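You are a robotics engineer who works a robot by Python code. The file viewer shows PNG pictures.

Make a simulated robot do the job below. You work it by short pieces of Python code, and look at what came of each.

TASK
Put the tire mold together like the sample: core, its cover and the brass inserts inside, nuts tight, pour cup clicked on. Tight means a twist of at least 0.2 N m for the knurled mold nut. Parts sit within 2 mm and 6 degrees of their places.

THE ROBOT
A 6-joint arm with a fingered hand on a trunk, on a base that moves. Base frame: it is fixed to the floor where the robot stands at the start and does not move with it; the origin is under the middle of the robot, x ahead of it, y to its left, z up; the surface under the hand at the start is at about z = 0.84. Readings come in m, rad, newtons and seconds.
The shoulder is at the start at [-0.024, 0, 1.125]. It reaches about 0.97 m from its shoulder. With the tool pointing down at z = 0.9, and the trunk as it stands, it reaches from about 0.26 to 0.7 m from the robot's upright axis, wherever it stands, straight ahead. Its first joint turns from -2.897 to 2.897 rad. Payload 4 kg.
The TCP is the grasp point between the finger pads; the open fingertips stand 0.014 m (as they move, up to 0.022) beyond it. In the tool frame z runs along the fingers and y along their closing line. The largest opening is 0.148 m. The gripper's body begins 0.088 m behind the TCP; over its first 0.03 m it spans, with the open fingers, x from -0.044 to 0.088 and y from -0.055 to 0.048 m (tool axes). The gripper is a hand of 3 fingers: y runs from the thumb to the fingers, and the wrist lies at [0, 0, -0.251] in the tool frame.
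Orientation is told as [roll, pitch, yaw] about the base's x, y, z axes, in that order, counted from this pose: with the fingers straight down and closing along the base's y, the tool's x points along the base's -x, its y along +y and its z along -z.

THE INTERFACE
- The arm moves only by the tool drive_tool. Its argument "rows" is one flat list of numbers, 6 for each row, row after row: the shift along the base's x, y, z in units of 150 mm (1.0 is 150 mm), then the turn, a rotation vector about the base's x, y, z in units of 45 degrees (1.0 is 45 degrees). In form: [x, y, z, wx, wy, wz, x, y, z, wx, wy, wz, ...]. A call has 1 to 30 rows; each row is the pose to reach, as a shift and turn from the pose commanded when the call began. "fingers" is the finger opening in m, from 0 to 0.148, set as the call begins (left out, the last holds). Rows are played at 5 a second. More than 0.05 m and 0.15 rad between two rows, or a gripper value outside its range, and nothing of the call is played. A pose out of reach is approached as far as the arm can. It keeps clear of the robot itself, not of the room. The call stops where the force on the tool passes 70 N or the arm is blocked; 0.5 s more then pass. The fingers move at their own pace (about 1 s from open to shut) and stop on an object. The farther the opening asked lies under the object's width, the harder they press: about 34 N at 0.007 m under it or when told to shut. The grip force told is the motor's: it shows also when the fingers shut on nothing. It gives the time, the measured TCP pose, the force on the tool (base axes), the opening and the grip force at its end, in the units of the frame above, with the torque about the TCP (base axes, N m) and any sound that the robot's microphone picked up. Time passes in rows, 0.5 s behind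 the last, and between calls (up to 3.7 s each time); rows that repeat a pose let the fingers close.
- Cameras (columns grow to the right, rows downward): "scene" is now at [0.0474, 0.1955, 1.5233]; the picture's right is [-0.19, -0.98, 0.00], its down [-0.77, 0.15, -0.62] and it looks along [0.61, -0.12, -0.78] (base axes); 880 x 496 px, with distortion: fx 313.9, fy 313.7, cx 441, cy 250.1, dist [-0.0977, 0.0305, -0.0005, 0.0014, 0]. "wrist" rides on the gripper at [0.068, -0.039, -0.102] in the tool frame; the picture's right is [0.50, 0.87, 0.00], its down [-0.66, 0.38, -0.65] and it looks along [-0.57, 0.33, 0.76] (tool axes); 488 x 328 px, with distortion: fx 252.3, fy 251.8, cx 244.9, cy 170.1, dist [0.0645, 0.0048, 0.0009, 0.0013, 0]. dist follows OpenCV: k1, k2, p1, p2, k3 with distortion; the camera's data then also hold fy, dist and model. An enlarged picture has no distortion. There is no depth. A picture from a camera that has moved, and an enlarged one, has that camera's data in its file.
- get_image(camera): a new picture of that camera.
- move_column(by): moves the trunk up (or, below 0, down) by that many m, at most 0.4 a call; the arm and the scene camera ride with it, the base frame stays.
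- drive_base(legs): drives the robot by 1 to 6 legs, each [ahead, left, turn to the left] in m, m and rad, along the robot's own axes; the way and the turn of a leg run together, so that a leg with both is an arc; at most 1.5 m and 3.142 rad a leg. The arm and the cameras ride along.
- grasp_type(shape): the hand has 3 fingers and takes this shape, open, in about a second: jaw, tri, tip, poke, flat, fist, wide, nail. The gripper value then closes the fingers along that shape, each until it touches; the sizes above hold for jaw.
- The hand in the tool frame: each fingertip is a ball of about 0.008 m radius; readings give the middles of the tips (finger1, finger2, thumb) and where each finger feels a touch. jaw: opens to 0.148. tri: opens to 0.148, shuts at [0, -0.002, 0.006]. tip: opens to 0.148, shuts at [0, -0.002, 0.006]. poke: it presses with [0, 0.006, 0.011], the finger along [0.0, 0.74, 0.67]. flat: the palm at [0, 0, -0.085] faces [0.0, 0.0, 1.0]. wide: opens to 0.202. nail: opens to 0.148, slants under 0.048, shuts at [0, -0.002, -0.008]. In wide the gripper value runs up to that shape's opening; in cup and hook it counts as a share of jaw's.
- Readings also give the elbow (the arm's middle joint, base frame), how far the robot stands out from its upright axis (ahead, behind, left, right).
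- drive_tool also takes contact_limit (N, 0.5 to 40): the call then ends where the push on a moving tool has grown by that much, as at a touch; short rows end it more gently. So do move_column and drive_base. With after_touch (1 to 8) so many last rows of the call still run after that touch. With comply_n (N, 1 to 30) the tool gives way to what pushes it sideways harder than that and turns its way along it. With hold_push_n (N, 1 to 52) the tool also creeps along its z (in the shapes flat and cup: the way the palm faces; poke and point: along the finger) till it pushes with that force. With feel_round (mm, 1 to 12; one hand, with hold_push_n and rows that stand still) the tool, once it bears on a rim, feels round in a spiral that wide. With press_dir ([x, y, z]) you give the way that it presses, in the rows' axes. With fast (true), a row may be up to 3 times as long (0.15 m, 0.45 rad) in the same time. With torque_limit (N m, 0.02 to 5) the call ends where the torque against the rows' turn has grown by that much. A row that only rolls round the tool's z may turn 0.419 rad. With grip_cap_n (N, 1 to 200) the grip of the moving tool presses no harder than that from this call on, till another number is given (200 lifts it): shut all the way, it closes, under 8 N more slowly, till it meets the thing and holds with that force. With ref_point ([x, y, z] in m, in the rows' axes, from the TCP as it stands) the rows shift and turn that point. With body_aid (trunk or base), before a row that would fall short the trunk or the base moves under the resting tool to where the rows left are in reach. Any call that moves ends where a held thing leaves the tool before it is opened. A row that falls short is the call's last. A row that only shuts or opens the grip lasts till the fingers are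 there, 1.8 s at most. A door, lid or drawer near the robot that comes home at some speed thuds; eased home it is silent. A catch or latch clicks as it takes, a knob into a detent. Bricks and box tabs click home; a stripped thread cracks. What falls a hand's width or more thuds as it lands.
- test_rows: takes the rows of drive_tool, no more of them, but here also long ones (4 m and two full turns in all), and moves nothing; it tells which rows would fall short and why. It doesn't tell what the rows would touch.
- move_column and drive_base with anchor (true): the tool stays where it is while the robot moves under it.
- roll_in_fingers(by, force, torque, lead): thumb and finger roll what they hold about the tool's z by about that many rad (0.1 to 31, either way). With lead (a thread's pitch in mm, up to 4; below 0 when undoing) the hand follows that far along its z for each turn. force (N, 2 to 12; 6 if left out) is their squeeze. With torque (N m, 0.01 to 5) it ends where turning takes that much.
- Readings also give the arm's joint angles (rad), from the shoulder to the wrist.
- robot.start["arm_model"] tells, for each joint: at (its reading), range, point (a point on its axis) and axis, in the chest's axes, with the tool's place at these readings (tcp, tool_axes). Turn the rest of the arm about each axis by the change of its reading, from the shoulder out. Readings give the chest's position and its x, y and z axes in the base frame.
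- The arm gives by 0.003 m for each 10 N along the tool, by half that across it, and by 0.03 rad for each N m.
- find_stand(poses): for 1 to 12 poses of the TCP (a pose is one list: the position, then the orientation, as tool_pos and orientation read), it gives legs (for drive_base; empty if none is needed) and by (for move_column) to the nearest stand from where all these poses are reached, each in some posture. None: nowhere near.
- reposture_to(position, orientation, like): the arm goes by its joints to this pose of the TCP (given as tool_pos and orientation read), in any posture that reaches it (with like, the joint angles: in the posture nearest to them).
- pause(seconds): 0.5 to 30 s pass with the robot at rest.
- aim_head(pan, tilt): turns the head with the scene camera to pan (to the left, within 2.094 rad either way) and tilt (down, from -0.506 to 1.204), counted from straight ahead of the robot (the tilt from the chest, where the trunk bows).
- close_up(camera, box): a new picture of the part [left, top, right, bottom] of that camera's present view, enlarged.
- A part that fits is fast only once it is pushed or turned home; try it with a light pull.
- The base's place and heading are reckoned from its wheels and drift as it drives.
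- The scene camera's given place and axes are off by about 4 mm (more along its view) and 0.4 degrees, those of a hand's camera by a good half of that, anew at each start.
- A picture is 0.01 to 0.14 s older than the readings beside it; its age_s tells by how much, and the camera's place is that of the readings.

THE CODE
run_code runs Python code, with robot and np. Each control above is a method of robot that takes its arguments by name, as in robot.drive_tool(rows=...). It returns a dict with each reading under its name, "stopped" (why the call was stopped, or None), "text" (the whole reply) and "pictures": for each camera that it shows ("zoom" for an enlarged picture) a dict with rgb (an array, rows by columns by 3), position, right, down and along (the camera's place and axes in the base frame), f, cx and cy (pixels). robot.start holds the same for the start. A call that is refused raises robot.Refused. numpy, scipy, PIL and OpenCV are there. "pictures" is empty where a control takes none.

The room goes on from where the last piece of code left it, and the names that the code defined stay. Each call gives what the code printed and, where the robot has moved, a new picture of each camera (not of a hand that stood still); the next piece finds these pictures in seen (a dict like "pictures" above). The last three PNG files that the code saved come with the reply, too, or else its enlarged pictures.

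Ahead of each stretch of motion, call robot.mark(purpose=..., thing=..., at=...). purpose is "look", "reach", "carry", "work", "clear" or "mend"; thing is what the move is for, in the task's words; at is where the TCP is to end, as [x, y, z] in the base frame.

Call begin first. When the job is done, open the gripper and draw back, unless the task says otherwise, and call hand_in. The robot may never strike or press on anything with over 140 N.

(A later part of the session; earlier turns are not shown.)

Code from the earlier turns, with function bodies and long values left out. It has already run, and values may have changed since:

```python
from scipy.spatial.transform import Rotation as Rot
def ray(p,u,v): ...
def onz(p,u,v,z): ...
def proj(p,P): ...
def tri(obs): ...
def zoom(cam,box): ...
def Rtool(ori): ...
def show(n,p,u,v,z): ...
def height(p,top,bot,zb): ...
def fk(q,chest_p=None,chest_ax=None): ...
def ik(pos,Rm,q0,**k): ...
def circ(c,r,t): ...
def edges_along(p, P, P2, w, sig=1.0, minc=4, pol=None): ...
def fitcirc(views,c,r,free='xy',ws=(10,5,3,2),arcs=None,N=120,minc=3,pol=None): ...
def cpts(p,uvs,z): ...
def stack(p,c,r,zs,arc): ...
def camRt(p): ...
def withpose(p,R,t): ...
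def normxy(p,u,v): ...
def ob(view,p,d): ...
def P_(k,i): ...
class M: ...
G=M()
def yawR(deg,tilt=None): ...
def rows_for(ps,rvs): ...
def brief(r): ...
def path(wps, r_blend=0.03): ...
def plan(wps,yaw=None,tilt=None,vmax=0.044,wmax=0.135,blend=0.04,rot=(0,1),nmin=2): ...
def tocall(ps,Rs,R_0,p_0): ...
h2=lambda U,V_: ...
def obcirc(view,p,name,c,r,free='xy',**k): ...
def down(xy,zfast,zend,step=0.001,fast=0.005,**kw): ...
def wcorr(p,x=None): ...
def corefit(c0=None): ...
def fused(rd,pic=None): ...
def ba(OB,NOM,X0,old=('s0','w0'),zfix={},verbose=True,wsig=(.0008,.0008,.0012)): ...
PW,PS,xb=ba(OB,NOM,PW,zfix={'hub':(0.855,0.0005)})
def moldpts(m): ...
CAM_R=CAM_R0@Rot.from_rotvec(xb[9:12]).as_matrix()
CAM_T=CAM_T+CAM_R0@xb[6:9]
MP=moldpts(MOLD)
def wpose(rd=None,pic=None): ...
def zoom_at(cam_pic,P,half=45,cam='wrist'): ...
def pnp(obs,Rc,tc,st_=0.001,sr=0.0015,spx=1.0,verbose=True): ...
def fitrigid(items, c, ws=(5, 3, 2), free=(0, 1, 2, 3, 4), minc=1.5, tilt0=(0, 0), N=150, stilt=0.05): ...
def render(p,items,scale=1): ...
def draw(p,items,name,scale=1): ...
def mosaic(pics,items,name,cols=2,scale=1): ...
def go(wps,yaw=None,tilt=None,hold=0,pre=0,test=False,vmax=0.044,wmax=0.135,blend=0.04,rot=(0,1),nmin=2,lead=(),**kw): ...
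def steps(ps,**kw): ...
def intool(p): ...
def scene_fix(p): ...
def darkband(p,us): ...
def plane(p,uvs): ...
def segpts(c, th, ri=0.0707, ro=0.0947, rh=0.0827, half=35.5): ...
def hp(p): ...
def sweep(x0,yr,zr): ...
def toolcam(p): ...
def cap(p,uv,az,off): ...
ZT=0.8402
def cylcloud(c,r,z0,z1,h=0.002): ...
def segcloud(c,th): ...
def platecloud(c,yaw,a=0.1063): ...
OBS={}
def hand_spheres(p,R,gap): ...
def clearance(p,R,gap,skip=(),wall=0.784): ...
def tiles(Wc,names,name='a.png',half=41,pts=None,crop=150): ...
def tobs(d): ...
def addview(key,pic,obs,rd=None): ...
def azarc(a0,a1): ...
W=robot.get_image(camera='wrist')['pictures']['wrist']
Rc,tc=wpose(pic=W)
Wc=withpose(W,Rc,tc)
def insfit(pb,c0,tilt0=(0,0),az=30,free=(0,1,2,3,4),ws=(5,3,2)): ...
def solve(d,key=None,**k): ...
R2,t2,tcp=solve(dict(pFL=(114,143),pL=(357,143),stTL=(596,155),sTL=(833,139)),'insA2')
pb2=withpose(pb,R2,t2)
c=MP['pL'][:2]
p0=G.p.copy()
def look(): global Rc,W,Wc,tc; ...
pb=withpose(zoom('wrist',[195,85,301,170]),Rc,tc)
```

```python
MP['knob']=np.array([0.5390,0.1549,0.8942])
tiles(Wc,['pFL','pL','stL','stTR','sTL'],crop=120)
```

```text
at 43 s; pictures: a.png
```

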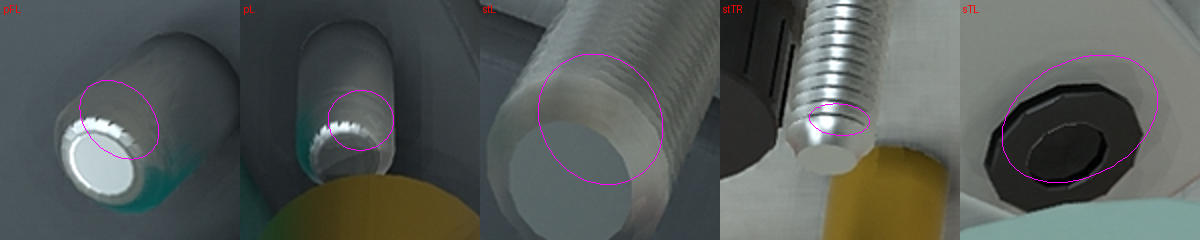

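```python
R2,t2,tcp=solve(dict(pFL=(102,166),pL=(346,159),stL=(570,186),stTR=(826,158),sTL=(1065,155)),'pinL',st_=0.003)
print('rot err in cam frame',Rot.from_matrix(Rc.T@R2).as_rotvec()*1e3)
pb2=withpose(pb,R2,t2)
ztop=tcp[2]-0.0032
c=onz(pb2,*h2(482,528),ztop-0.0009)
bo=fitcirc(pb2,c,0.003,'xy',ws=(3,2),arcs=[[(-90+G.yaw,150+G.yaw)]]);bt=fitcirc(pb2,[*c[:2],ztop-0.0278],0.0062,'xy',arcs=[azarc(-55,-25)+azarc(25,55)],ws=(10,6,3,2))
print(bo,bt);print('to pin',(MP['pL']-bt[0][:3])*1e3,'lean',(bo[0][:2]-bt[0][:2])/0.027*57.3)
draw(pb2,[('circ',MP['pL'],0.0017),('circ',bo[0][:3],0.003),('circ',bt[0][:3],0.0062)],'b.png',1.5)
```

```text
pnp d [-0.19  1.71 -1.45  0.46  0.71 -0.32] res [-1.5  0.7 -1.   1.5  1.2 -0.7  0.1 -1.8  0.8  0.3]
tcp by picture [0.5616 0.2146 0.9086] fused [0.5619 0.2128 0.9101]
rot err in cam frame [ 0.8062 -0.4012  0.0767]
(array([0.5628, 0.2125, 0.9045, 0.003 ]), 0.2031631032351358, 80) (array([0.5627, 0.2137, 0.8776, 0.0062]), 0.1616437874314801, 20)
to pin [ -1.3664  -0.7187 -11.9025] lean [ 0.3756 -2.5571]
at 43 s; pictures: b.png
```

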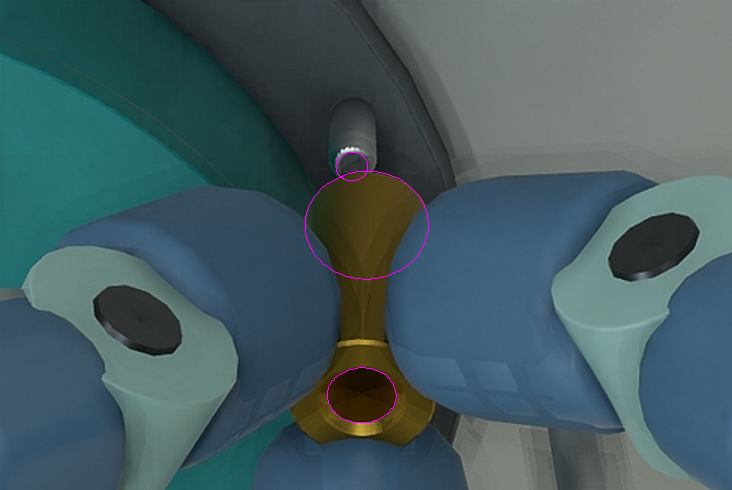

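```python
INS=dict(top=R2.T@(bo[0][:3]+[0,0,0.0009]-t2),bot=R2.T@(bt[0][:3]-t2))   # in the camera frame
def align(bot,top,target,tcp,gain=1.0):
    ax=(top-bot)/np.linalg.norm(top-bot);rv=np.cross(ax,[0,0,1.])*gain
    nb=tcp+Rot.from_rotvec(rv).apply(bot-tcp);return rv,np.array(target)-nb
rv,d=align(bt[0][:3],bo[0][:3],MP['pL']+[0,0,0.0012],tcp);print(rv,d)
CAM_T=CAM_T+np.array([0.866,-0.5,0])*0.0009
WOFF=np.array([0.0003,0.0007,-0.0011])
def wpose(rd=None,pic=None):
    rd=rd or G.last;tp,Rt=fused(rd,pic);return Rt@CAM_R,tp+WOFF+Rt@CAM_T
r=go([G.p+d],tilt=G.tilt+rv,vmax=0.005,hold=1)
look();tiles(Wc,['pFL','stL','stTR','sTL'],crop=120)
```

```text
[-0.0447 -0.0066  0.    ] [-0.0016  0.0007 -0.0108]
t 44.2 pos [0.56, 0.2147, 0.899] ori [0.001, -0.043, -1.417] F [0.3, -0.1, -0.4] T [-0.02, -0.02, 0.01] gap 0.0094 grip 5.7 stop None
    fingertips: [[0.0095, 0.0061, 0.0048], [-0.0113, 0.0061, 0.0053], [-0.0008, -0.0114, 0.0057]] | touch: [[0.0048, 0.0036, 0.0044], [-0.0062, 0.0028, 0.0049], [-0.0008, -0.0053, 0.0043]] | joint angles: [-0.536, 0.449, 0.0, 2.016, -0.197, 0.588, 0.543] | joints allow a turn about the tool's z of: [2.443, -3.491]
    cmd [0.5597 0.2136 0.8992] -81 n 5 fused-cmd mm [ 0.5  1.1 -0.3]
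at 44 s; pictures: scene, wrist, a.png
```

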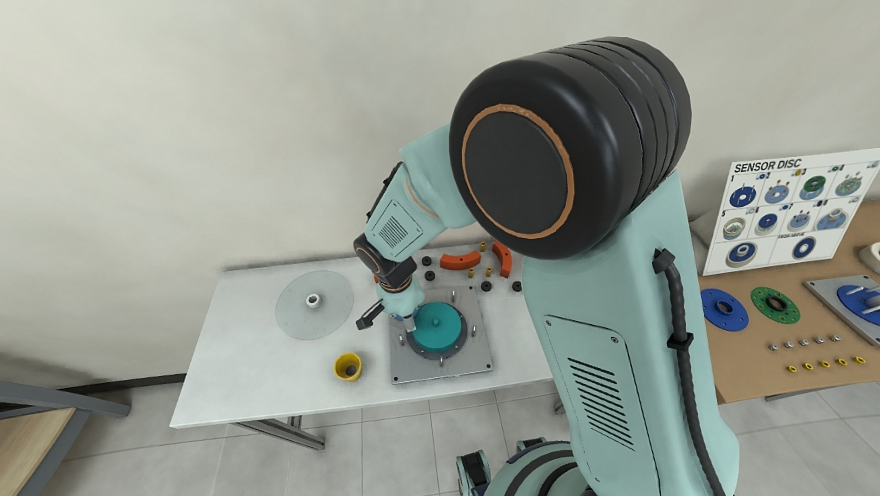

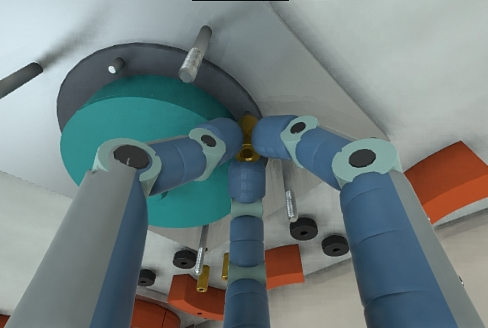

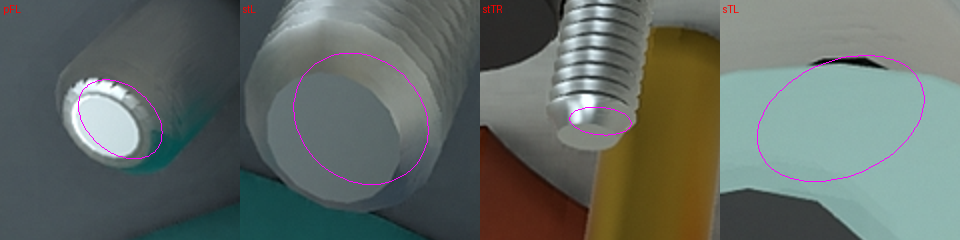

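```python
R2,t2,tcp=solve(dict(pFL=(106,126),stL=(333,137),stTR=(586,135)),'pinL2',st_=0.002,sr=0.001)
bot=t2+R2@INS['bot'];top=t2+R2@INS['top'];print('to pin',(MP['pL']-bot)*1e3,'lean',(top-bot)[:2]/0.0278*57.3)
pb2=withpose(zoom('wrist',[205,90,291,148]),R2,t2)
draw(pb2,[('circ',[*MP['pL'][:2],0.854],0.0026),('circ',bot,0.0062)],'b.png',1.5)
```

```text
pnp d [ 0.45  0.62 -0.62 -0.18  0.86  0.5 ] res [-2.3  2.   1.3 -0.8  0.8 -1.3]
tcp by picture [0.561  0.2155 0.8975] fused [0.5603 0.2142 0.8992]
to pin [-0.4606 -0.8972 -0.838 ] lean [-0.1954  0.1945]
at 44 s; pictures: b.png
```

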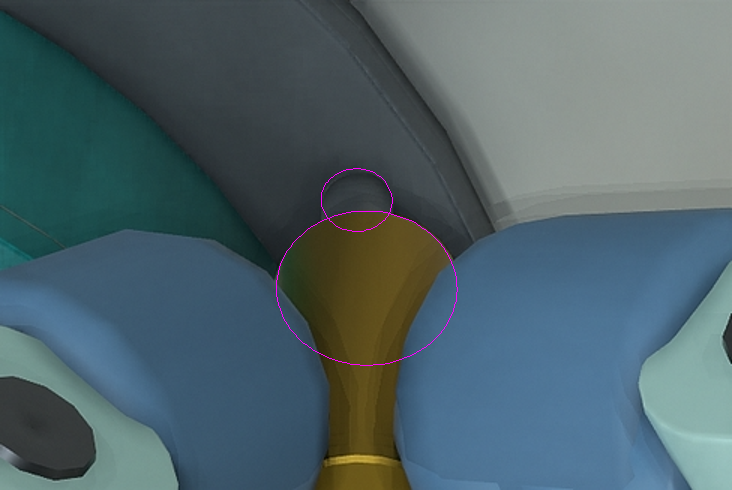

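```python
p0=G.p.copy();d=np.array([-0.00045,-0.0008,0])
ps=[p0+d,p0+d+[0,0,-0.0003]]+[p0+d+[0,0,-0.0003-0.0005*i] for i in range(1,10)]
r=steps(ps,contact_limit=2.0)
look();tiles(Wc,['pFL','stL','stTR'],crop=120)
pb=withpose(zoom('wrist',[195,85,301,170]),Rc,tc)
draw(pb,[('circ',[*MP['pL'][:2],0.854],0.0026)],'b.png',1.5)
```

```text
resync z
t 46.5 pos [0.5597, 0.2136, 0.8961] ori [-0.001, -0.043, -1.416] F [-0.2, 1.1, 0.0] T [-0.01, 0.02, -0.01] gap 0.0098 grip 5.9 stop stopped in row 9: the force on the tool changed by as much as was asked; the commanded pose now lies on the row's line, as far along as the tool got
    fingertips: [[0.0104, 0.006, 0.0052], [-0.0113, 0.0061, 0.0053], [-0.0008, -0.0114, 0.0057]] | touch: [[0.0044, 0.0047, 0.0061], [-0.0059, 0.0048, 0.0055], [-0.0004, -0.0051, 0.0053]] | joint angles: [-0.534, 0.452, 0.0, 2.021, -0.199, 0.581, 0.543] | joints allow a turn about the tool's z of: [2.443, -3.491] | stopped in row 9: the force on the tool changed by as much as was asked; the commanded pose now lies on the row's line, as far along as the tool got
    cmd [0.5593 0.2128 0.8963] -81 fused-cmd mm [0.3 0.6 0. ]
at 46 s; pictures: scene, wrist, a.png, b.png
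```

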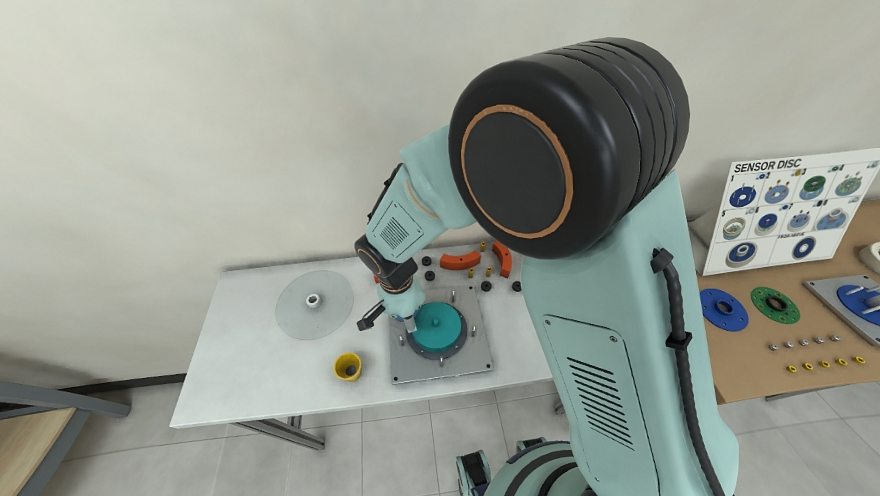

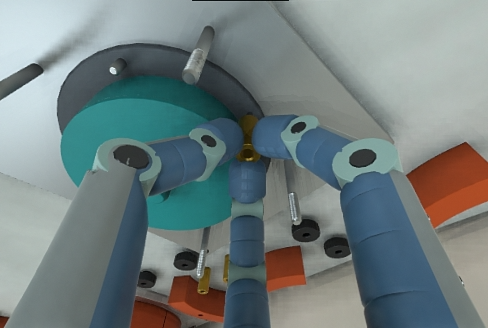

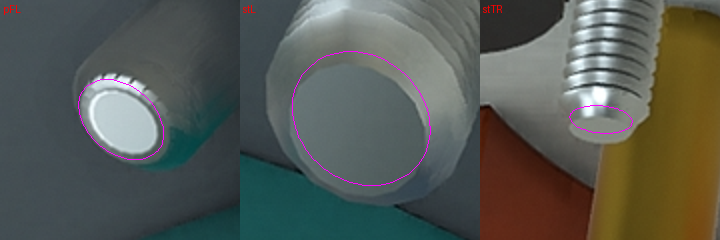

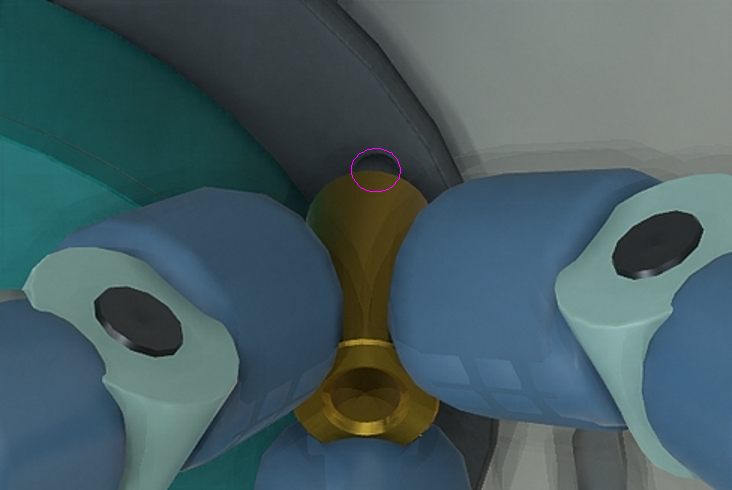

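```python
R2,t2,tcp=solve(dict(pFL=(124,122),stL=(359,130),stTR=(602,128)),'pinL3',st_=0.002,sr=0.001)
pb2=withpose(pb,R2,t2);bot=t2+R2@INS['bot'];top=t2+R2@INS['top']
bo=fitcirc(pb2,top-[0,0,.0009],0.003,'xy',ws=(4,3,2),arcs=[[(-90+G.yaw,150+G.yaw)]]);bt=fitcirc(pb2,bot,0.0062,'xy',arcs=[azarc(-55,-25)+azarc(25,55)],ws=(6,3,2))
print('rigid',(MP['pL']-bot)*1e3,'seen',(MP['pL']-bt[0][:3])*1e3,'lean',(bo[0][:2]-bt[0][:2])/0.027*57.3)
```

```text
pnp d [-0.06  0.06 -0.4  -0.32  0.54 -0.02] res [-1.6  1.9  1.3 -0.9 -0.3 -0.9]
tcp by picture [0.56  0.214 0.895] fused [0.5598 0.2132 0.8965]
rigid [0.6092 0.658  1.6423] seen [0.5883 0.2687 1.6423] lean [ 0.3691 -0.3798]
at 46 s; pictures: none, as the robot has not moved
```

```python
robot.mark(purpose='clear',thing='brass insert 1',at=list(map(float,G.p+[0,0,0.004])))
p0=G.p.copy()
r=steps([p0,p0,p0+[0,0,0.004]],fingers=0.015)
look()
pb=withpose(zoom('wrist',[195,85,301,170]),Rc,tc)
draw(pb,[('circ',[*MP['pL'][:2],0.8818],0.0063)],'b.png',1.5)
```

```text
t 48.0 pos [0.5603, 0.2144, 0.9012] ori [-0.001, -0.043, -1.416] F [0.0, -0.2, 0.3] T [0.0, -0.03, 0.02] gap 0.0155 grip 0.0 stop None
    fingertips: [[0.013, 0.0071, 0.0058], [-0.0114, 0.0086, 0.0052], [0.0003, -0.0148, 0.0048]] | joint angles: [-0.536, 0.442, 0.0, 2.021, -0.195, 0.59, 0.539] | joints allow a turn about the tool's z of: [2.443, -3.491]
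    cmd [0.5593 0.2128 0.9003] -81 fused-cmd mm [0.4 1.4 0.8]
at 48 s; pictures: scene, wrist, b.png
```

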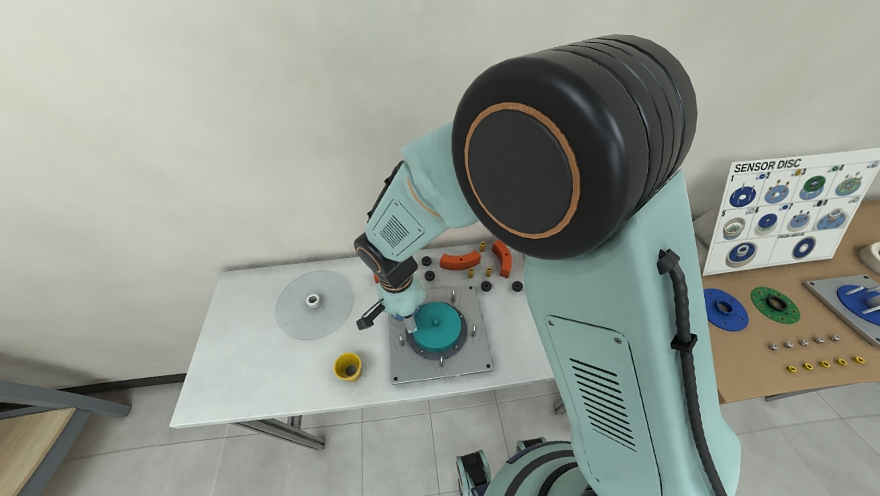

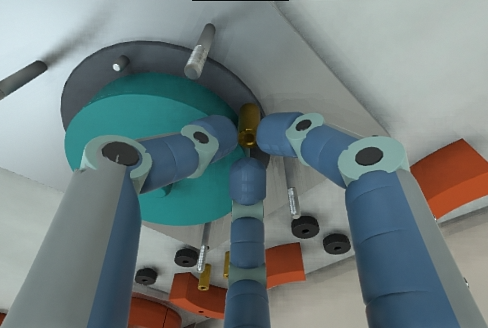

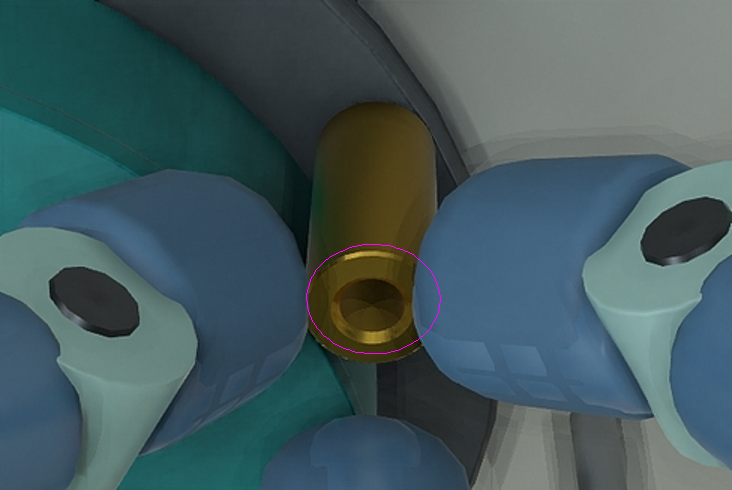

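```python
def insfit(p,c0,az,free=(0,1,2),ws=(8,5,3,2),held=False,tilt0=(0,0)):
    A=lambda a0,a1:[(az+180+a0,az+180+a1)]
    its=[(p,-0.0009,0.003,A(100,260)),(p,0,0.004,A(-60,60)),(p,-0.0274,0.00625,A(-50,50) if held else A(-70,70)),(p,-0.0004,0.00625,A(100,125)+A(235,260) if held else A(110,250))]
    return fitrigid(its,c0,ws=ws,free=free,N=200,stilt=0.2,tilt0=tilt0,minc=2)
pb=withpose(zoom('wrist',[205,95,291,153]),Rc,tc)
x,e,n,ln=insfit(pb,[*MP['pL'][:2],0.8825],G.yaw+30);print(x,e,n)
draw(pb,ln,'b.png',1.5)
tiles(Wc,['pFL','stL','stTR'],crop=120)
```

```text
[0.5596 0.2148 0.8869 0.     0.    ] 0.19019237817601295 222
at 48 s; pictures: b.png, a.png
```

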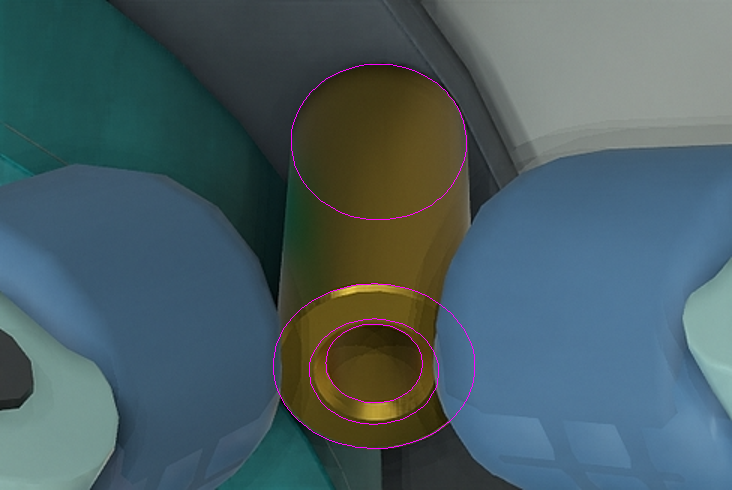

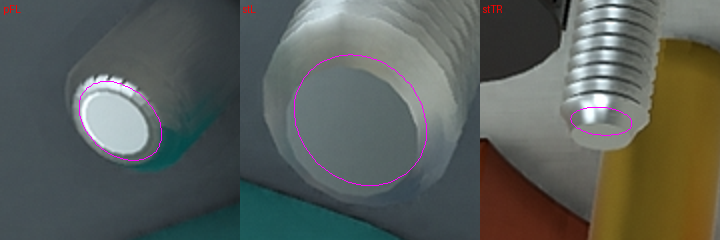

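```python
R2,t2,tcp=solve(dict(pFL=(116,123),stL=(352,132),stTR=(601,135)),'pinL4',st_=0.002,sr=0.001)
pb2=withpose(pb,R2,t2);print(fitcirc(pb2,[*MP['pL'][:2],0.8544],0.00625,'xy',arcs=[azarc(-70,70)]),fitcirc(pb2,[*MP['pL'][:2],0.881],0.003,'xy',arcs=[azarc(100,260)]),MP['pL'])
del OBS['insA'];OBS['ipL']=cylcloud(MP['pL'],0.0063,0.854,0.882)
c=PW['insB'][:2]
print([(y,np.round(clearance(np.array([*c,0.872]),yawR(y),0.015,skip=('insB',))[0][0]*1e3,1)) for y in range(-94,-68,3)])
G.p=fused(G.last,W)[0]
robot.mark(purpose='reach',thing='brass insert 2',at=[c[0],c[1],0.873])
c=c-WOFF[:2]
r=go([[*G.p[:2],0.936],[*c,0.936],[*c,0.878]],yaw=-82,tilt=[0,0,0],blend=0.025,hold=1,rot=(0.1,0.8))
look()
```

```text
pnp d [ 0.11 -0.02 -0.86 -0.38  0.47 -0.16] res [-1.6  2.1  1.5 -1.1 -0.7 -0.9]
tcp by picture [0.56   0.214  0.8992] fused [0.5596 0.2134 0.9012]
(array([0.5611, 0.2131, 0.8544, 0.0063]), 0.45123895354672783, 44) (array([0.5616, 0.2123, 0.881 , 0.003 ]), 0.1986150585296143, 48) [0.5613 0.213  0.8657]
[(-94, np.float64(-0.7)), (-91, np.float64(0.3)), (-88, np.float64(1.4)), (-85, np.float64(2.5)), (-82, np.float64(3.0)), (-79, np.float64(1.9)), (-76, np.float64(0.8)), (-73, np.float64(-0.2)), (-70, np.float64(-1.3))]
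t 50.2 pos [0.6716, 0.0398, 0.8774] ori [-0.002, 0.002, -1.429] F [-0.7, 0.1, 0.1] T [-0.01, -0.02, -0.02] gap 0.0165 grip 0.0 stop None
    fingertips: [[0.013, 0.0071, 0.0058], [-0.0125, 0.0075, 0.0059], [0.0003, -0.0148, 0.0048]] | joint angles: [-0.082, 0.571, 0.0, 1.819, -0.016, 0.623, -0.049] | joints allow a turn about the tool's z of: [2.967, -2.967]
    cmd [0.6728 0.0397 0.878 ] -82 n 10 fused-cmd mm [-1.4  0.4 -1.2]
at 50 s; pictures: scene, wrist
```

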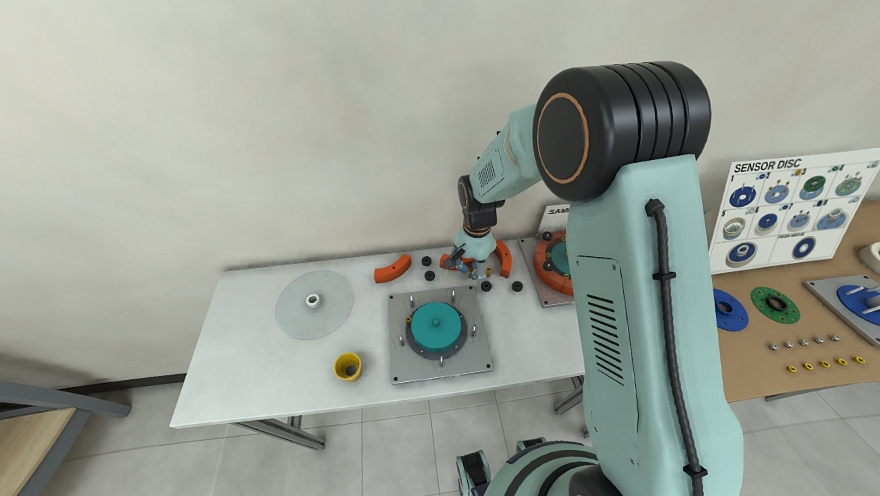

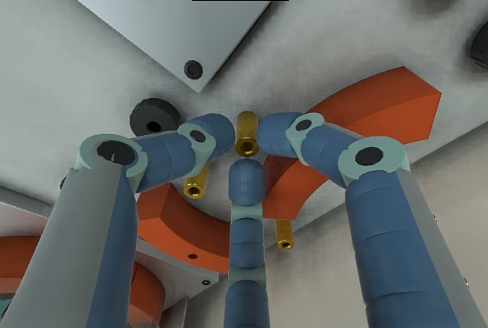

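```python
ALL={**PW,**MP}
tiles(Wc,['sTR','insB','insC','insD','seg3','qTL'],crop=100,pts=ALL)
```

```text
at 50 s; pictures: a.png
```

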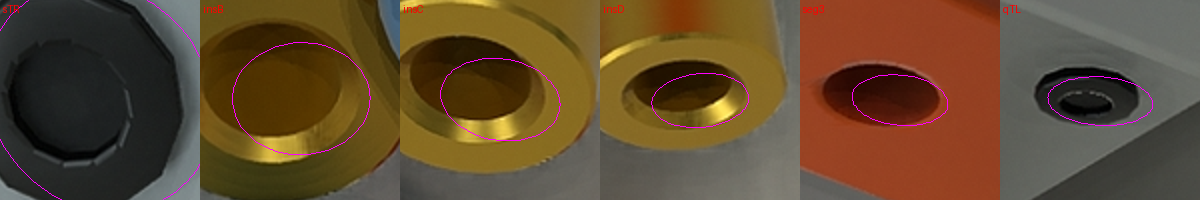

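```python
R2,t2,tcp=solve(dict(sTR=(70,105),insB=(275,90),insC=(473,88),insD=(684,93),seg3=(884,95),qTL=(1087,103)),'insB',st_=0.002,sr=0.001,spx=3)
z,uv,X=tobs(dict(insB=(275,90)))[0];c=onz(withpose(z,R2,t2),*uv,0.8678);print('insert rel tcp',(c-tcp)*1e3)
```

```text
pnp d [ 0.93  0.81  0.54  0.31  0.07 -0.23] res [ 0.8 -3.3 -1.   2.2  2.6  3.2 -2.1  0.8 -0.8 -0.3  0.2 -3.1]
tcp by picture [0.6725 0.0417 0.8765] fused [0.6713 0.0401 0.8771]
insert rel tcp [ 0.4835 -0.9655 -8.7409]
at 50 s; pictures: none, as the robot has not moved
```

```python
p0=G.p.copy();d=np.array([0.0004,-0.0008,-0.0046])
r=steps([p0+d*0.5,p0+d])
r=steps([G.p]*3,fingers=0.0,grip_cap_n=6)
look();tiles(Wc,['sTR','insB','insC','insD','seg3','qTL'],crop=100,pts=ALL)
pb=zoom('wrist',[205,100,291,170]);draw(pb,[],'b.png',1.5)
```

```text
t 51.1 pos [0.6722, 0.039, 0.8725] ori [-0.002, 0.002, -1.429] F [-0.2, -0.2, 0.4] T [0.0, 0.02, -0.03] gap 0.0165 grip 0.1 stop None
    fingertips: [[0.013, 0.0071, 0.0058], [-0.0125, 0.0075, 0.0059], [0.0003, -0.0148, 0.0048]] | joint angles: [-0.079, 0.579, 0.0, 1.817, -0.014, 0.614, -0.051] | joints allow a turn about the tool's z of: [2.967, -2.967]
    cmd [0.6732 0.0389 0.8734] -82 fused-cmd mm [-0.8  0.3 -0.8]
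t 52.2 pos [0.6722, 0.0391, 0.8724] ori [-0.002, 0.002, -1.429] F [0.1, 0.2, -0.1] T [-0.03, -0.05, 0.01] gap 0.0116 grip 5.6 stop None
    mean force: [-0.06, 0.04, -0.01] | fingertips: [[0.0099, 0.0056, 0.0046], [-0.0114, 0.0065, 0.0049], [-0.0001, -0.0124, 0.006]] | touch: [[0.0049, 0.002, 0.0048], [-0.0062, 0.0019, 0.0056], [-0.0001, -0.0079, 0.0051]] | joint angles: [-0.079, 0.579, 0.0, 1.817, -0.016, 0.614, -0.051] | joints allow a turn about the tool's z of: [2.967, -2.967]
    cmd [0.6732 0.0389 0.8734] -82 fused-cmd mm [-0.8  0.2 -0.9]
at 52 s; pictures: scene, wrist, a.png, b.png
```

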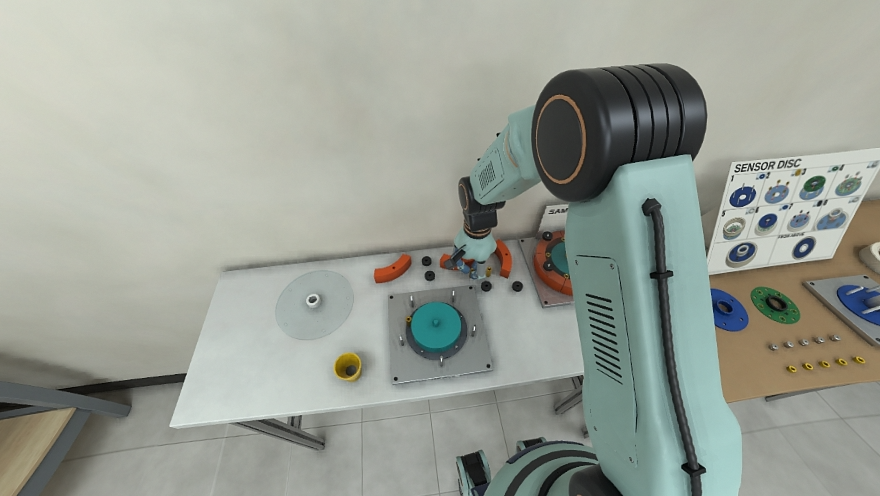

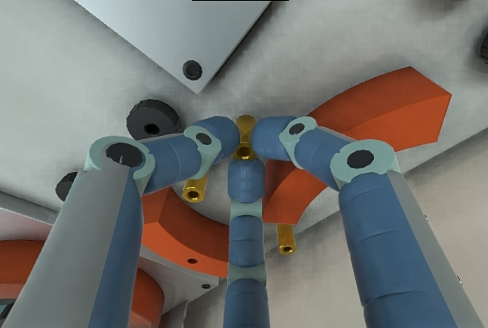

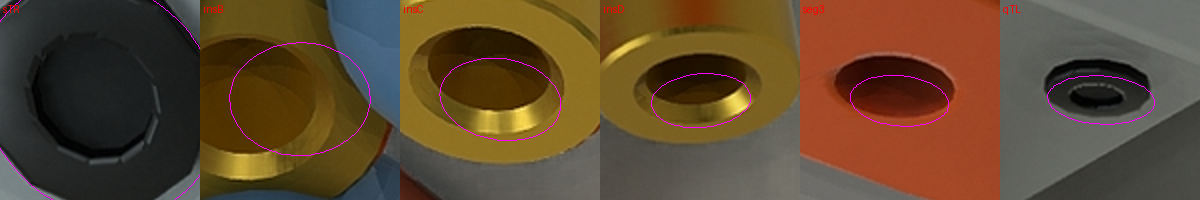

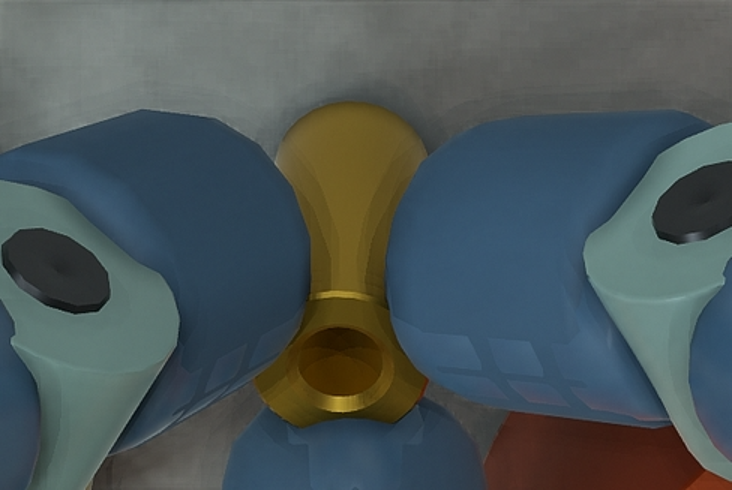

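```python
R2,t2,tcp=solve(dict(sTR=(92,98),insC=(487,81),insD=(699,85),seg3=(895,87),qTL=(1098,95)),'insB2',st_=0.002,sr=0.001,spx=3)
def heldins(pb,R2,t2,ztop,uv):
    pb2=withpose(pb,R2,t2);c=onz(pb2,*uv,ztop-0.0009)
    bo=fitcirc(pb2,c,0.003,'xy',ws=(4,3,2),arcs=[azarc(70,290)]);bt=fitcirc(pb2,[*c[:2],ztop-0.0274],0.00625,'xy',arcs=[azarc(-55,55)],ws=(14,8,4,2))
    top=bo[0][:3]+[0,0,.0009];bot=bt[0][:3]-[0,0,.0004];print('top',top,bo[1:],'bot',bot,bt[1:],'lean',(top-bot)[:2]/0.0278*57.3)
    return top,bot,pb2
top,bot,pb2=heldins(pb,R2,t2,0.8678,(340/1.5,361/1.5));print('top below tcp',(tcp[2]-0.8678)*1e3)
INS=dict(top=R2.T@(top-t2),bot=R2.T@(bot-t2))
def place_pose(pin,yaw,h):
    # hand pose (reading frame) that holds the insert upright with its foot h over the pin
    tT=CAM_T+CAM_R@INS['top'];bT=CAM_T+CAM_R@INS['bot'];R=yawR(yaw);ax=R@(tT-bT);ax/=np.linalg.norm(ax)
    rv=np.cross(ax,[0,0,1.]);rv*=np.arcsin(np.linalg.norm(rv))/max(1e-9,np.linalg.norm(rv));R=yawR(yaw,rv)
    return np.array(pin)+[0,0,h]-R@bT-WOFF,rv
T,rv=place_pose(MP['pT'],-153,0.004);print(T,rv)
print(clearance(T-[0,0,.006],yawR(-153,rv),0.015,skip=('cover','insB')))
p0=G.p.copy()
go([[*G.p[:2],0.945],[*T[:2],0.945],T],yaw=-153,tilt=rv,lead=[p0+[0,0,0.003]],vmax=0.03,blend=0.02,hold=1,rot=(0.15,0.9),test=True)
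```

```text
pnp d [ 0.38  0.3   0.92  0.14  0.05 -0.25] res [-0.1 -2.2  3.6  3.  -3.6  1.4 -0.2  0.4 -0.3 -2.5]
tcp by picture [0.6732 0.0403 0.8719] fused [0.6725 0.0393 0.8721]
top [0.6724 0.0383 0.8678] (0.1576923323666668, 71) bot [0.6726 0.0392 0.84  ] (0.15712756753495793, 36) lean [-0.4878 -1.84  ]
top below tcp 4.083163863908945
[0.6035 0.1503 0.9026] [-0.0002  0.0321  0.    ]
[(0.01378592947951256, 'studs'), (0.029542744059384972, 'plate')]
19 every row is in reach
fingertips at the last pose, as now bent (base frame): [[0.615, 0.149, 0.897], [0.596, 0.14, 0.898], [0.597, 0.162, 0.898]]
at 52 s; pictures: scene, wrist
```

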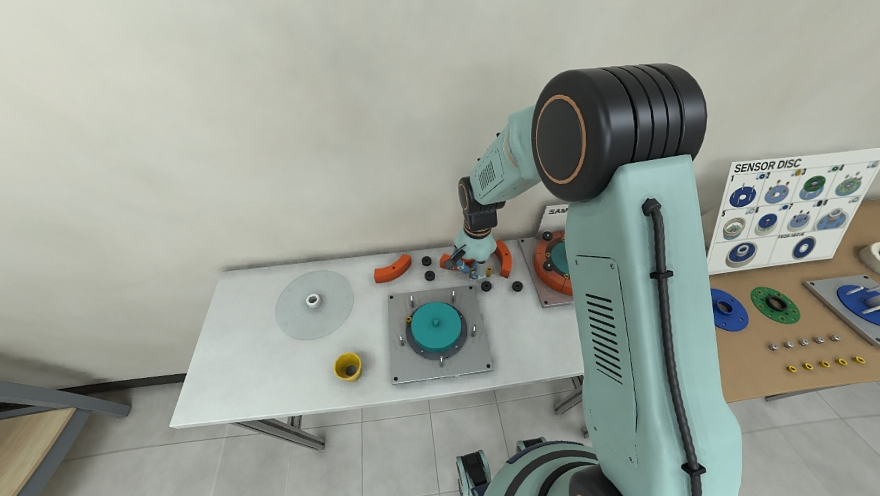

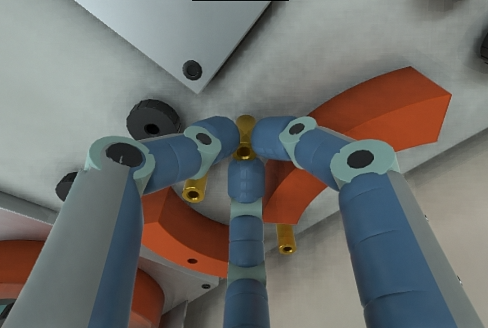

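```python
robot.mark(purpose='carry',thing='brass insert 2',at=list(map(float,T-[0,0,0.006])))
r=go([[*G.p[:2],0.945],[*T[:2],0.945],T],yaw=-153,tilt=rv,lead=[p0+[0,0,0.003]],vmax=0.03,blend=0.02,hold=1,rot=(0.15,0.9))
look()
def visible(Wc,pts,gap=0.01):
    tp=Wc['position']-camRt(Wc)[0]@CAM_R.T@CAM_T;C,r=hand_spheres(tp,camRt(Wc)[0]@CAM_R.T,gap);C,r=C[:-5],r[:-5];o=np.array(Wc['position']);out=[]
    for k,X in pts.items():
        if (X-o)@Wc['along']<0.03: continue
        u,v=proj(Wc,X)[0]
        if not(8<u<480 and 8<v<320): continue
        d=(X-o)/np.linalg.norm(X-o);s=(C-o)@d;dist=np.linalg.norm(C-o-np.outer(s,d),axis=1)
        if ((dist<r-0.001)&(s<np.linalg.norm(X-o))).any(): continue
        out.append(k)
    return out
vis=visible(Wc,MP);print(vis)
tiles(Wc,vis[:6],crop=100)
pb=zoom('wrist',[205,90,291,170]);draw(withpose(pb,Rc,tc),[('circ',[*MP['pT'][:2],0.854],0.0026)],'b.png',1.5)
```

```text
t 56.1 pos [0.6042, 0.1495, 0.901] ori [-0.013, -0.028, -2.671] F [-0.5, 0.1, 0.1] T [-0.02, -0.01, 0.01] gap 0.0117 grip 6.5 stop None
    fingertips: [[0.0093, 0.0048, 0.0054], [-0.0104, 0.006, 0.0052], [-0.0001, -0.0124, 0.006]] | touch: [[0.0048, 0.0026, 0.0046], [-0.0058, 0.0016, 0.0053], [0.0001, -0.0072, 0.0052]] | joint angles: [-0.335, 0.463, 0.0, 1.955, -0.056, 0.628, 1.478] | joints allow a turn about the tool's z of: [1.396, -4.363]
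    cmd [0.6035 0.1503 0.9026] -153 n 19 fused-cmd mm [ 0.6 -0.4 -1.7]
['stTL', 'stF', 'stR', 'stTR', 'pT', 'pL', 'pFL', 'sBR']
at 56 s; pictures: scene, wrist, a.png, b.png
```

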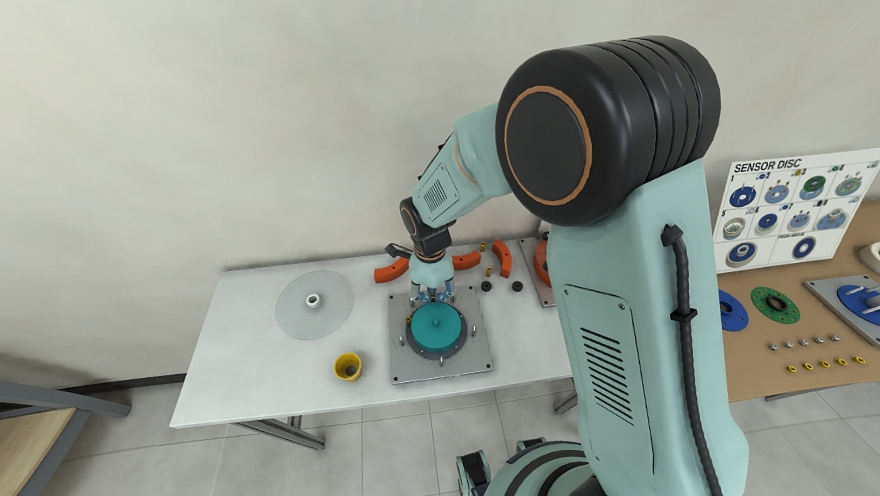

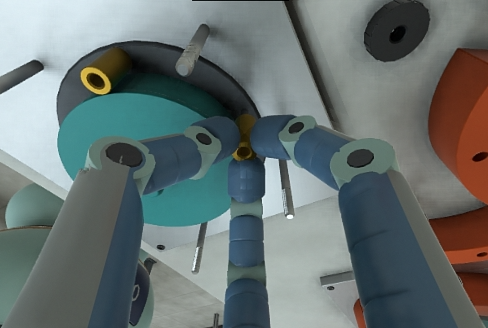

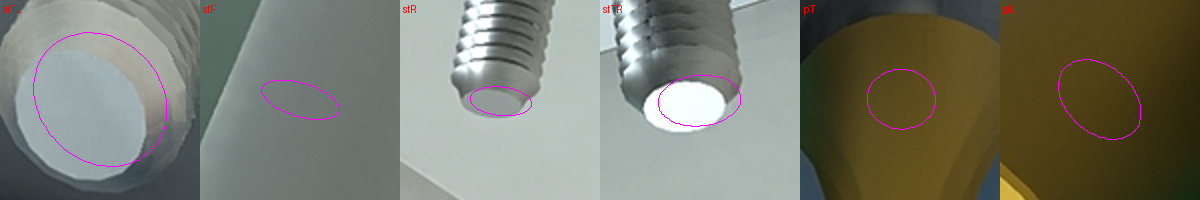

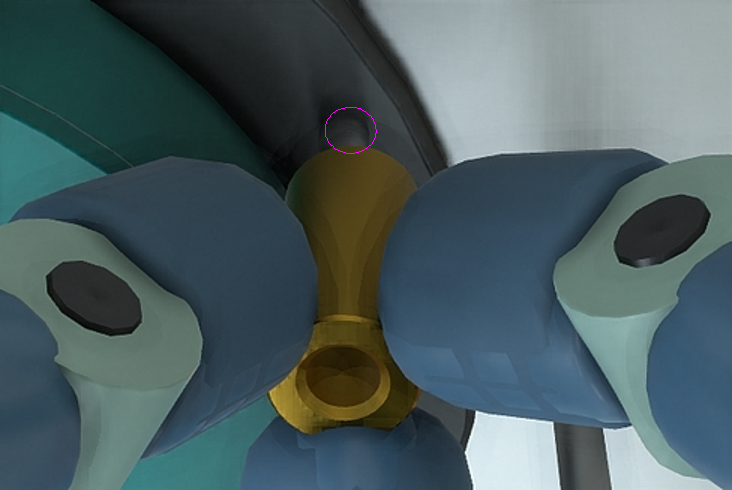

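```python
R2,t2,tcp=solve(dict(stTL=(80,115),stR=(493,102),stTR=(685,106)),'pinT',st_=0.002,sr=0.001)
def recheck(pin):
    global top,bot
    top0=t2+R2@INS['top'];bot0=t2+R2@INS['bot'];pb2=withpose(pb,R2,t2)
    top,bot,_=heldins(pb,R2,t2,top0[2],proj(pb2,top0-[0,0,.0009])[0])
    print('rigid',(pin-bot0)*1e3,'seen',(pin-bot)*1e3)
    return pb2
pb2=recheck(MP['pT'])
draw(pb2,[('circ',[*MP['pT'][:2],0.854],0.0026),('circ',bot+[0,0,.0004],0.00625)],'b.png',1.5)
```

```text
pnp d [ 0.85  0.01  0.05 -0.12  0.19 -0.24] res [ 0.4 -0.  -0.4  0.6 -0.2 -0.4]
tcp by picture [0.6049 0.1504 0.8997] fused [0.6037 0.1497 0.9007]
top [0.6026 0.1506 0.8957] (0.16899631578876811, 71) bot [0.6029 0.1508 0.8679] (0.1428411000431586, 36) lean [-0.6066 -0.4975]
rigid [-1.0645  0.5955 -2.1547] seen [-1.2861  0.2453 -2.17  ]
at 56 s; pictures: b.png
```

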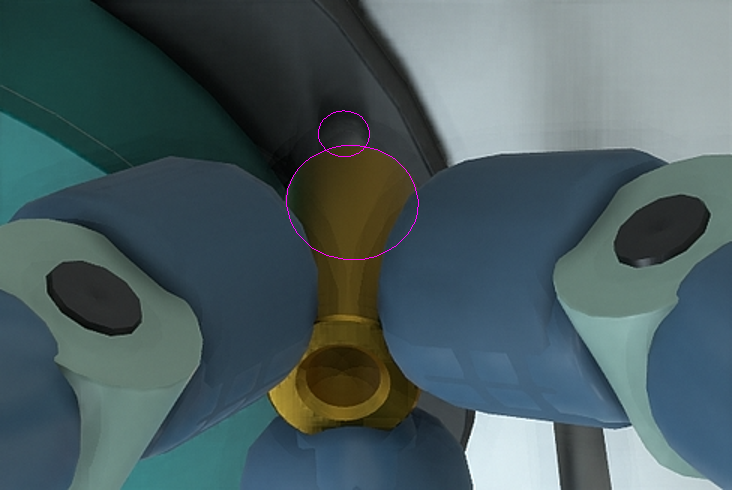

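```python
def slide_on(d,dist,gain=0.85):
    p0=G.p.copy();d=np.r_[np.array(d[:2])*gain,0]
    zs=[0.0003,0.0008]+list(np.arange(0.0015,dist+0.0022,0.0006))
    return steps([p0+d-[0,0,z] for z in zs],contact_limit=2.0)
r=slide_on(MP['pT']-bot,0.0047)
look();tiles(Wc,['stTL','stR','stTR'],crop=100)
pb=zoom('wrist',[205,90,291,170])
draw(withpose(pb,Rc,tc),[('circ',[*MP['pT'][:2],0.854],0.0026)],'b.png',1)
```

```text
resync z
t 59.2 pos [0.6022, 0.1514, 0.8953] ori [-0.013, -0.028, -2.671] F [0.0, -0.1, 0.5] T [-0.01, -0.02, 0.0] gap 0.0107 grip 6.3 stop stopped in row 12: the force on the tool changed by as much as was asked; the commanded pose now lies on the row's line, as far along as the tool got
    fingertips: [[0.0093, 0.0048, 0.0054], [-0.0107, 0.0054, 0.0043], [0.0, -0.0132, 0.0049]] | touch: [[0.0051, 0.0025, 0.0058], [-0.0061, 0.002, 0.0047], [-0.0014, -0.0079, 0.0063]] | joint angles: [-0.337, 0.469, 0.0, 1.962, -0.058, 0.616, 1.48] | joints allow a turn about the tool's z of: [1.396, -4.363] | stopped in row 12: the force on the tool changed by as much as was asked; the commanded pose now lies on the row's line, as far along as the tool got
    cmd [0.6024 0.1505 0.8959] -153 fused-cmd mm [-0.5  0.6  0. ]
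at 59 s; pictures: scene, wrist, a.png, b.png
```

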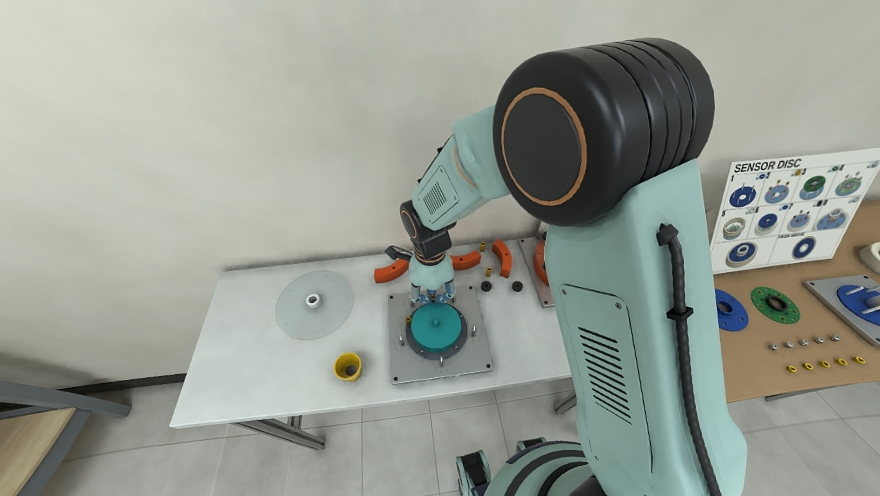

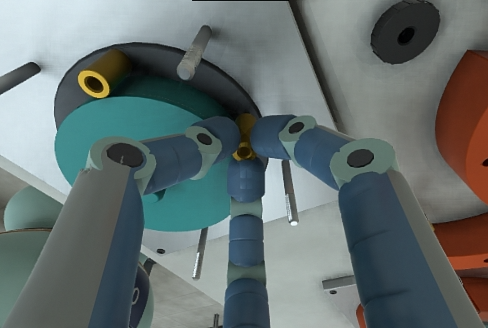

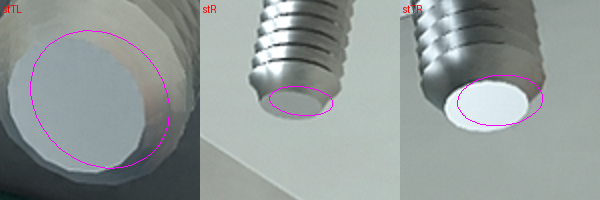

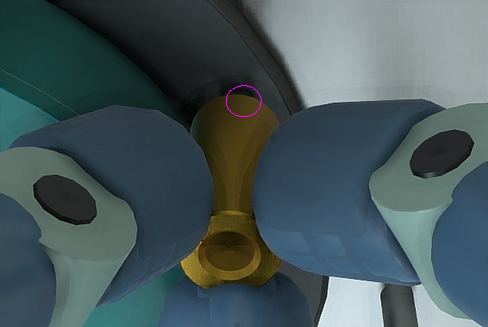

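```python
R2,t2,tcp=solve(dict(stTL=(76,104),stR=(293,105),stTR=(486,106)),'pinT2',st_=0.002,sr=0.001)
pb2=recheck(MP['pT']);e=MP['pT']-bot
del OBS['insB'];OBS['ipT']=cylcloud(MP['pT'],0.0063,0.854,0.882)
c=PW['insC'][:2]
print([(y,np.round(clearance(np.array([*c,0.872]),yawR(y),0.016,skip=('insC',))[0][0]*1e3,1)) for y in range(-100,-50,5)])
if e[2]>0.0013 and np.linalg.norm(e[:2])<0.001:
    G.p=fused(G.last,W)[0]
    robot.mark(purpose='reach',thing='brass insert 3',at=[c[0],c[1],0.873])
    c=c-WOFF[:2]
    r=go([[*G.p[:2],0.936],[*c,0.936],[*c,0.878]],yaw=-76,tilt=[0,0,0],pre=2,lead=[G.p+[0,0,0.004]],fingers=0.016,blend=0.025,hold=1,rot=(0.15,0.85))
    look();ALL={k:v for k,v in {**PW,**MP}.items() if k not in('insA','insB','hub','cpin')};vis=visible(Wc,ALL,0.016);print(vis)
    tiles(Wc,vis[:6],crop=100,pts=ALL)
```

```text
pnp d [ 0.57 -0.35 -0.26  0.04  0.05 -0.22] res [ 0.1  0.3 -1.   0.   0.6 -0.5]
tcp by picture [0.6031 0.1507 0.8945] fused [0.6022 0.1504 0.8959]
top [0.6009 0.151  0.8905] (0.1811296508863407, 73) bot [0.6014 0.1515 0.8627] (0.135317405378506, 36) lean [-1.0248 -1.169 ]
rigid [0.7182 0.2554 2.9844] seen [ 0.172  -0.4475  2.9691]
[(-100, np.float64(2.9)), (-95, np.float64(4.5)), (-90, np.float64(6.2)), (-85, np.float64(8.0)), (-80, np.float64(9.2)), (-75, np.float64(10.2)), (-70, np.float64(11.3)), (-65, np.float64(12.5)), (-60, np.float64(11.1)), (-55, np.float64(9.1))]
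t 64.3 pos [0.669, -0.0046, 0.8794] ori [-0.003, 0.003, -1.329] F [-0.2, 0.4, -0.2] T [0.0, 0.04, 0.02] gap 0.0177 grip 0.2 stop None
    fingertips: [[0.0134, 0.0076, 0.0059], [-0.0129, 0.0076, 0.0045], [-0.0005, -0.0157, 0.0049]] | joint angles: [0.012, 0.557, 0.0, 1.836, 0.007, 0.62, -0.262] | joints allow a turn about the tool's z of: [3.142, -2.618]
    cmd [ 0.6682 -0.0056  0.878 ] -76 n 23 fused-cmd mm [0.5 0.4 1.2]
['insC', 'insD', 'nut3', 'nut4', 'qTL', 'seg2', 'seg3']
at 64 s; pictures: scene, wrist, a.png
```

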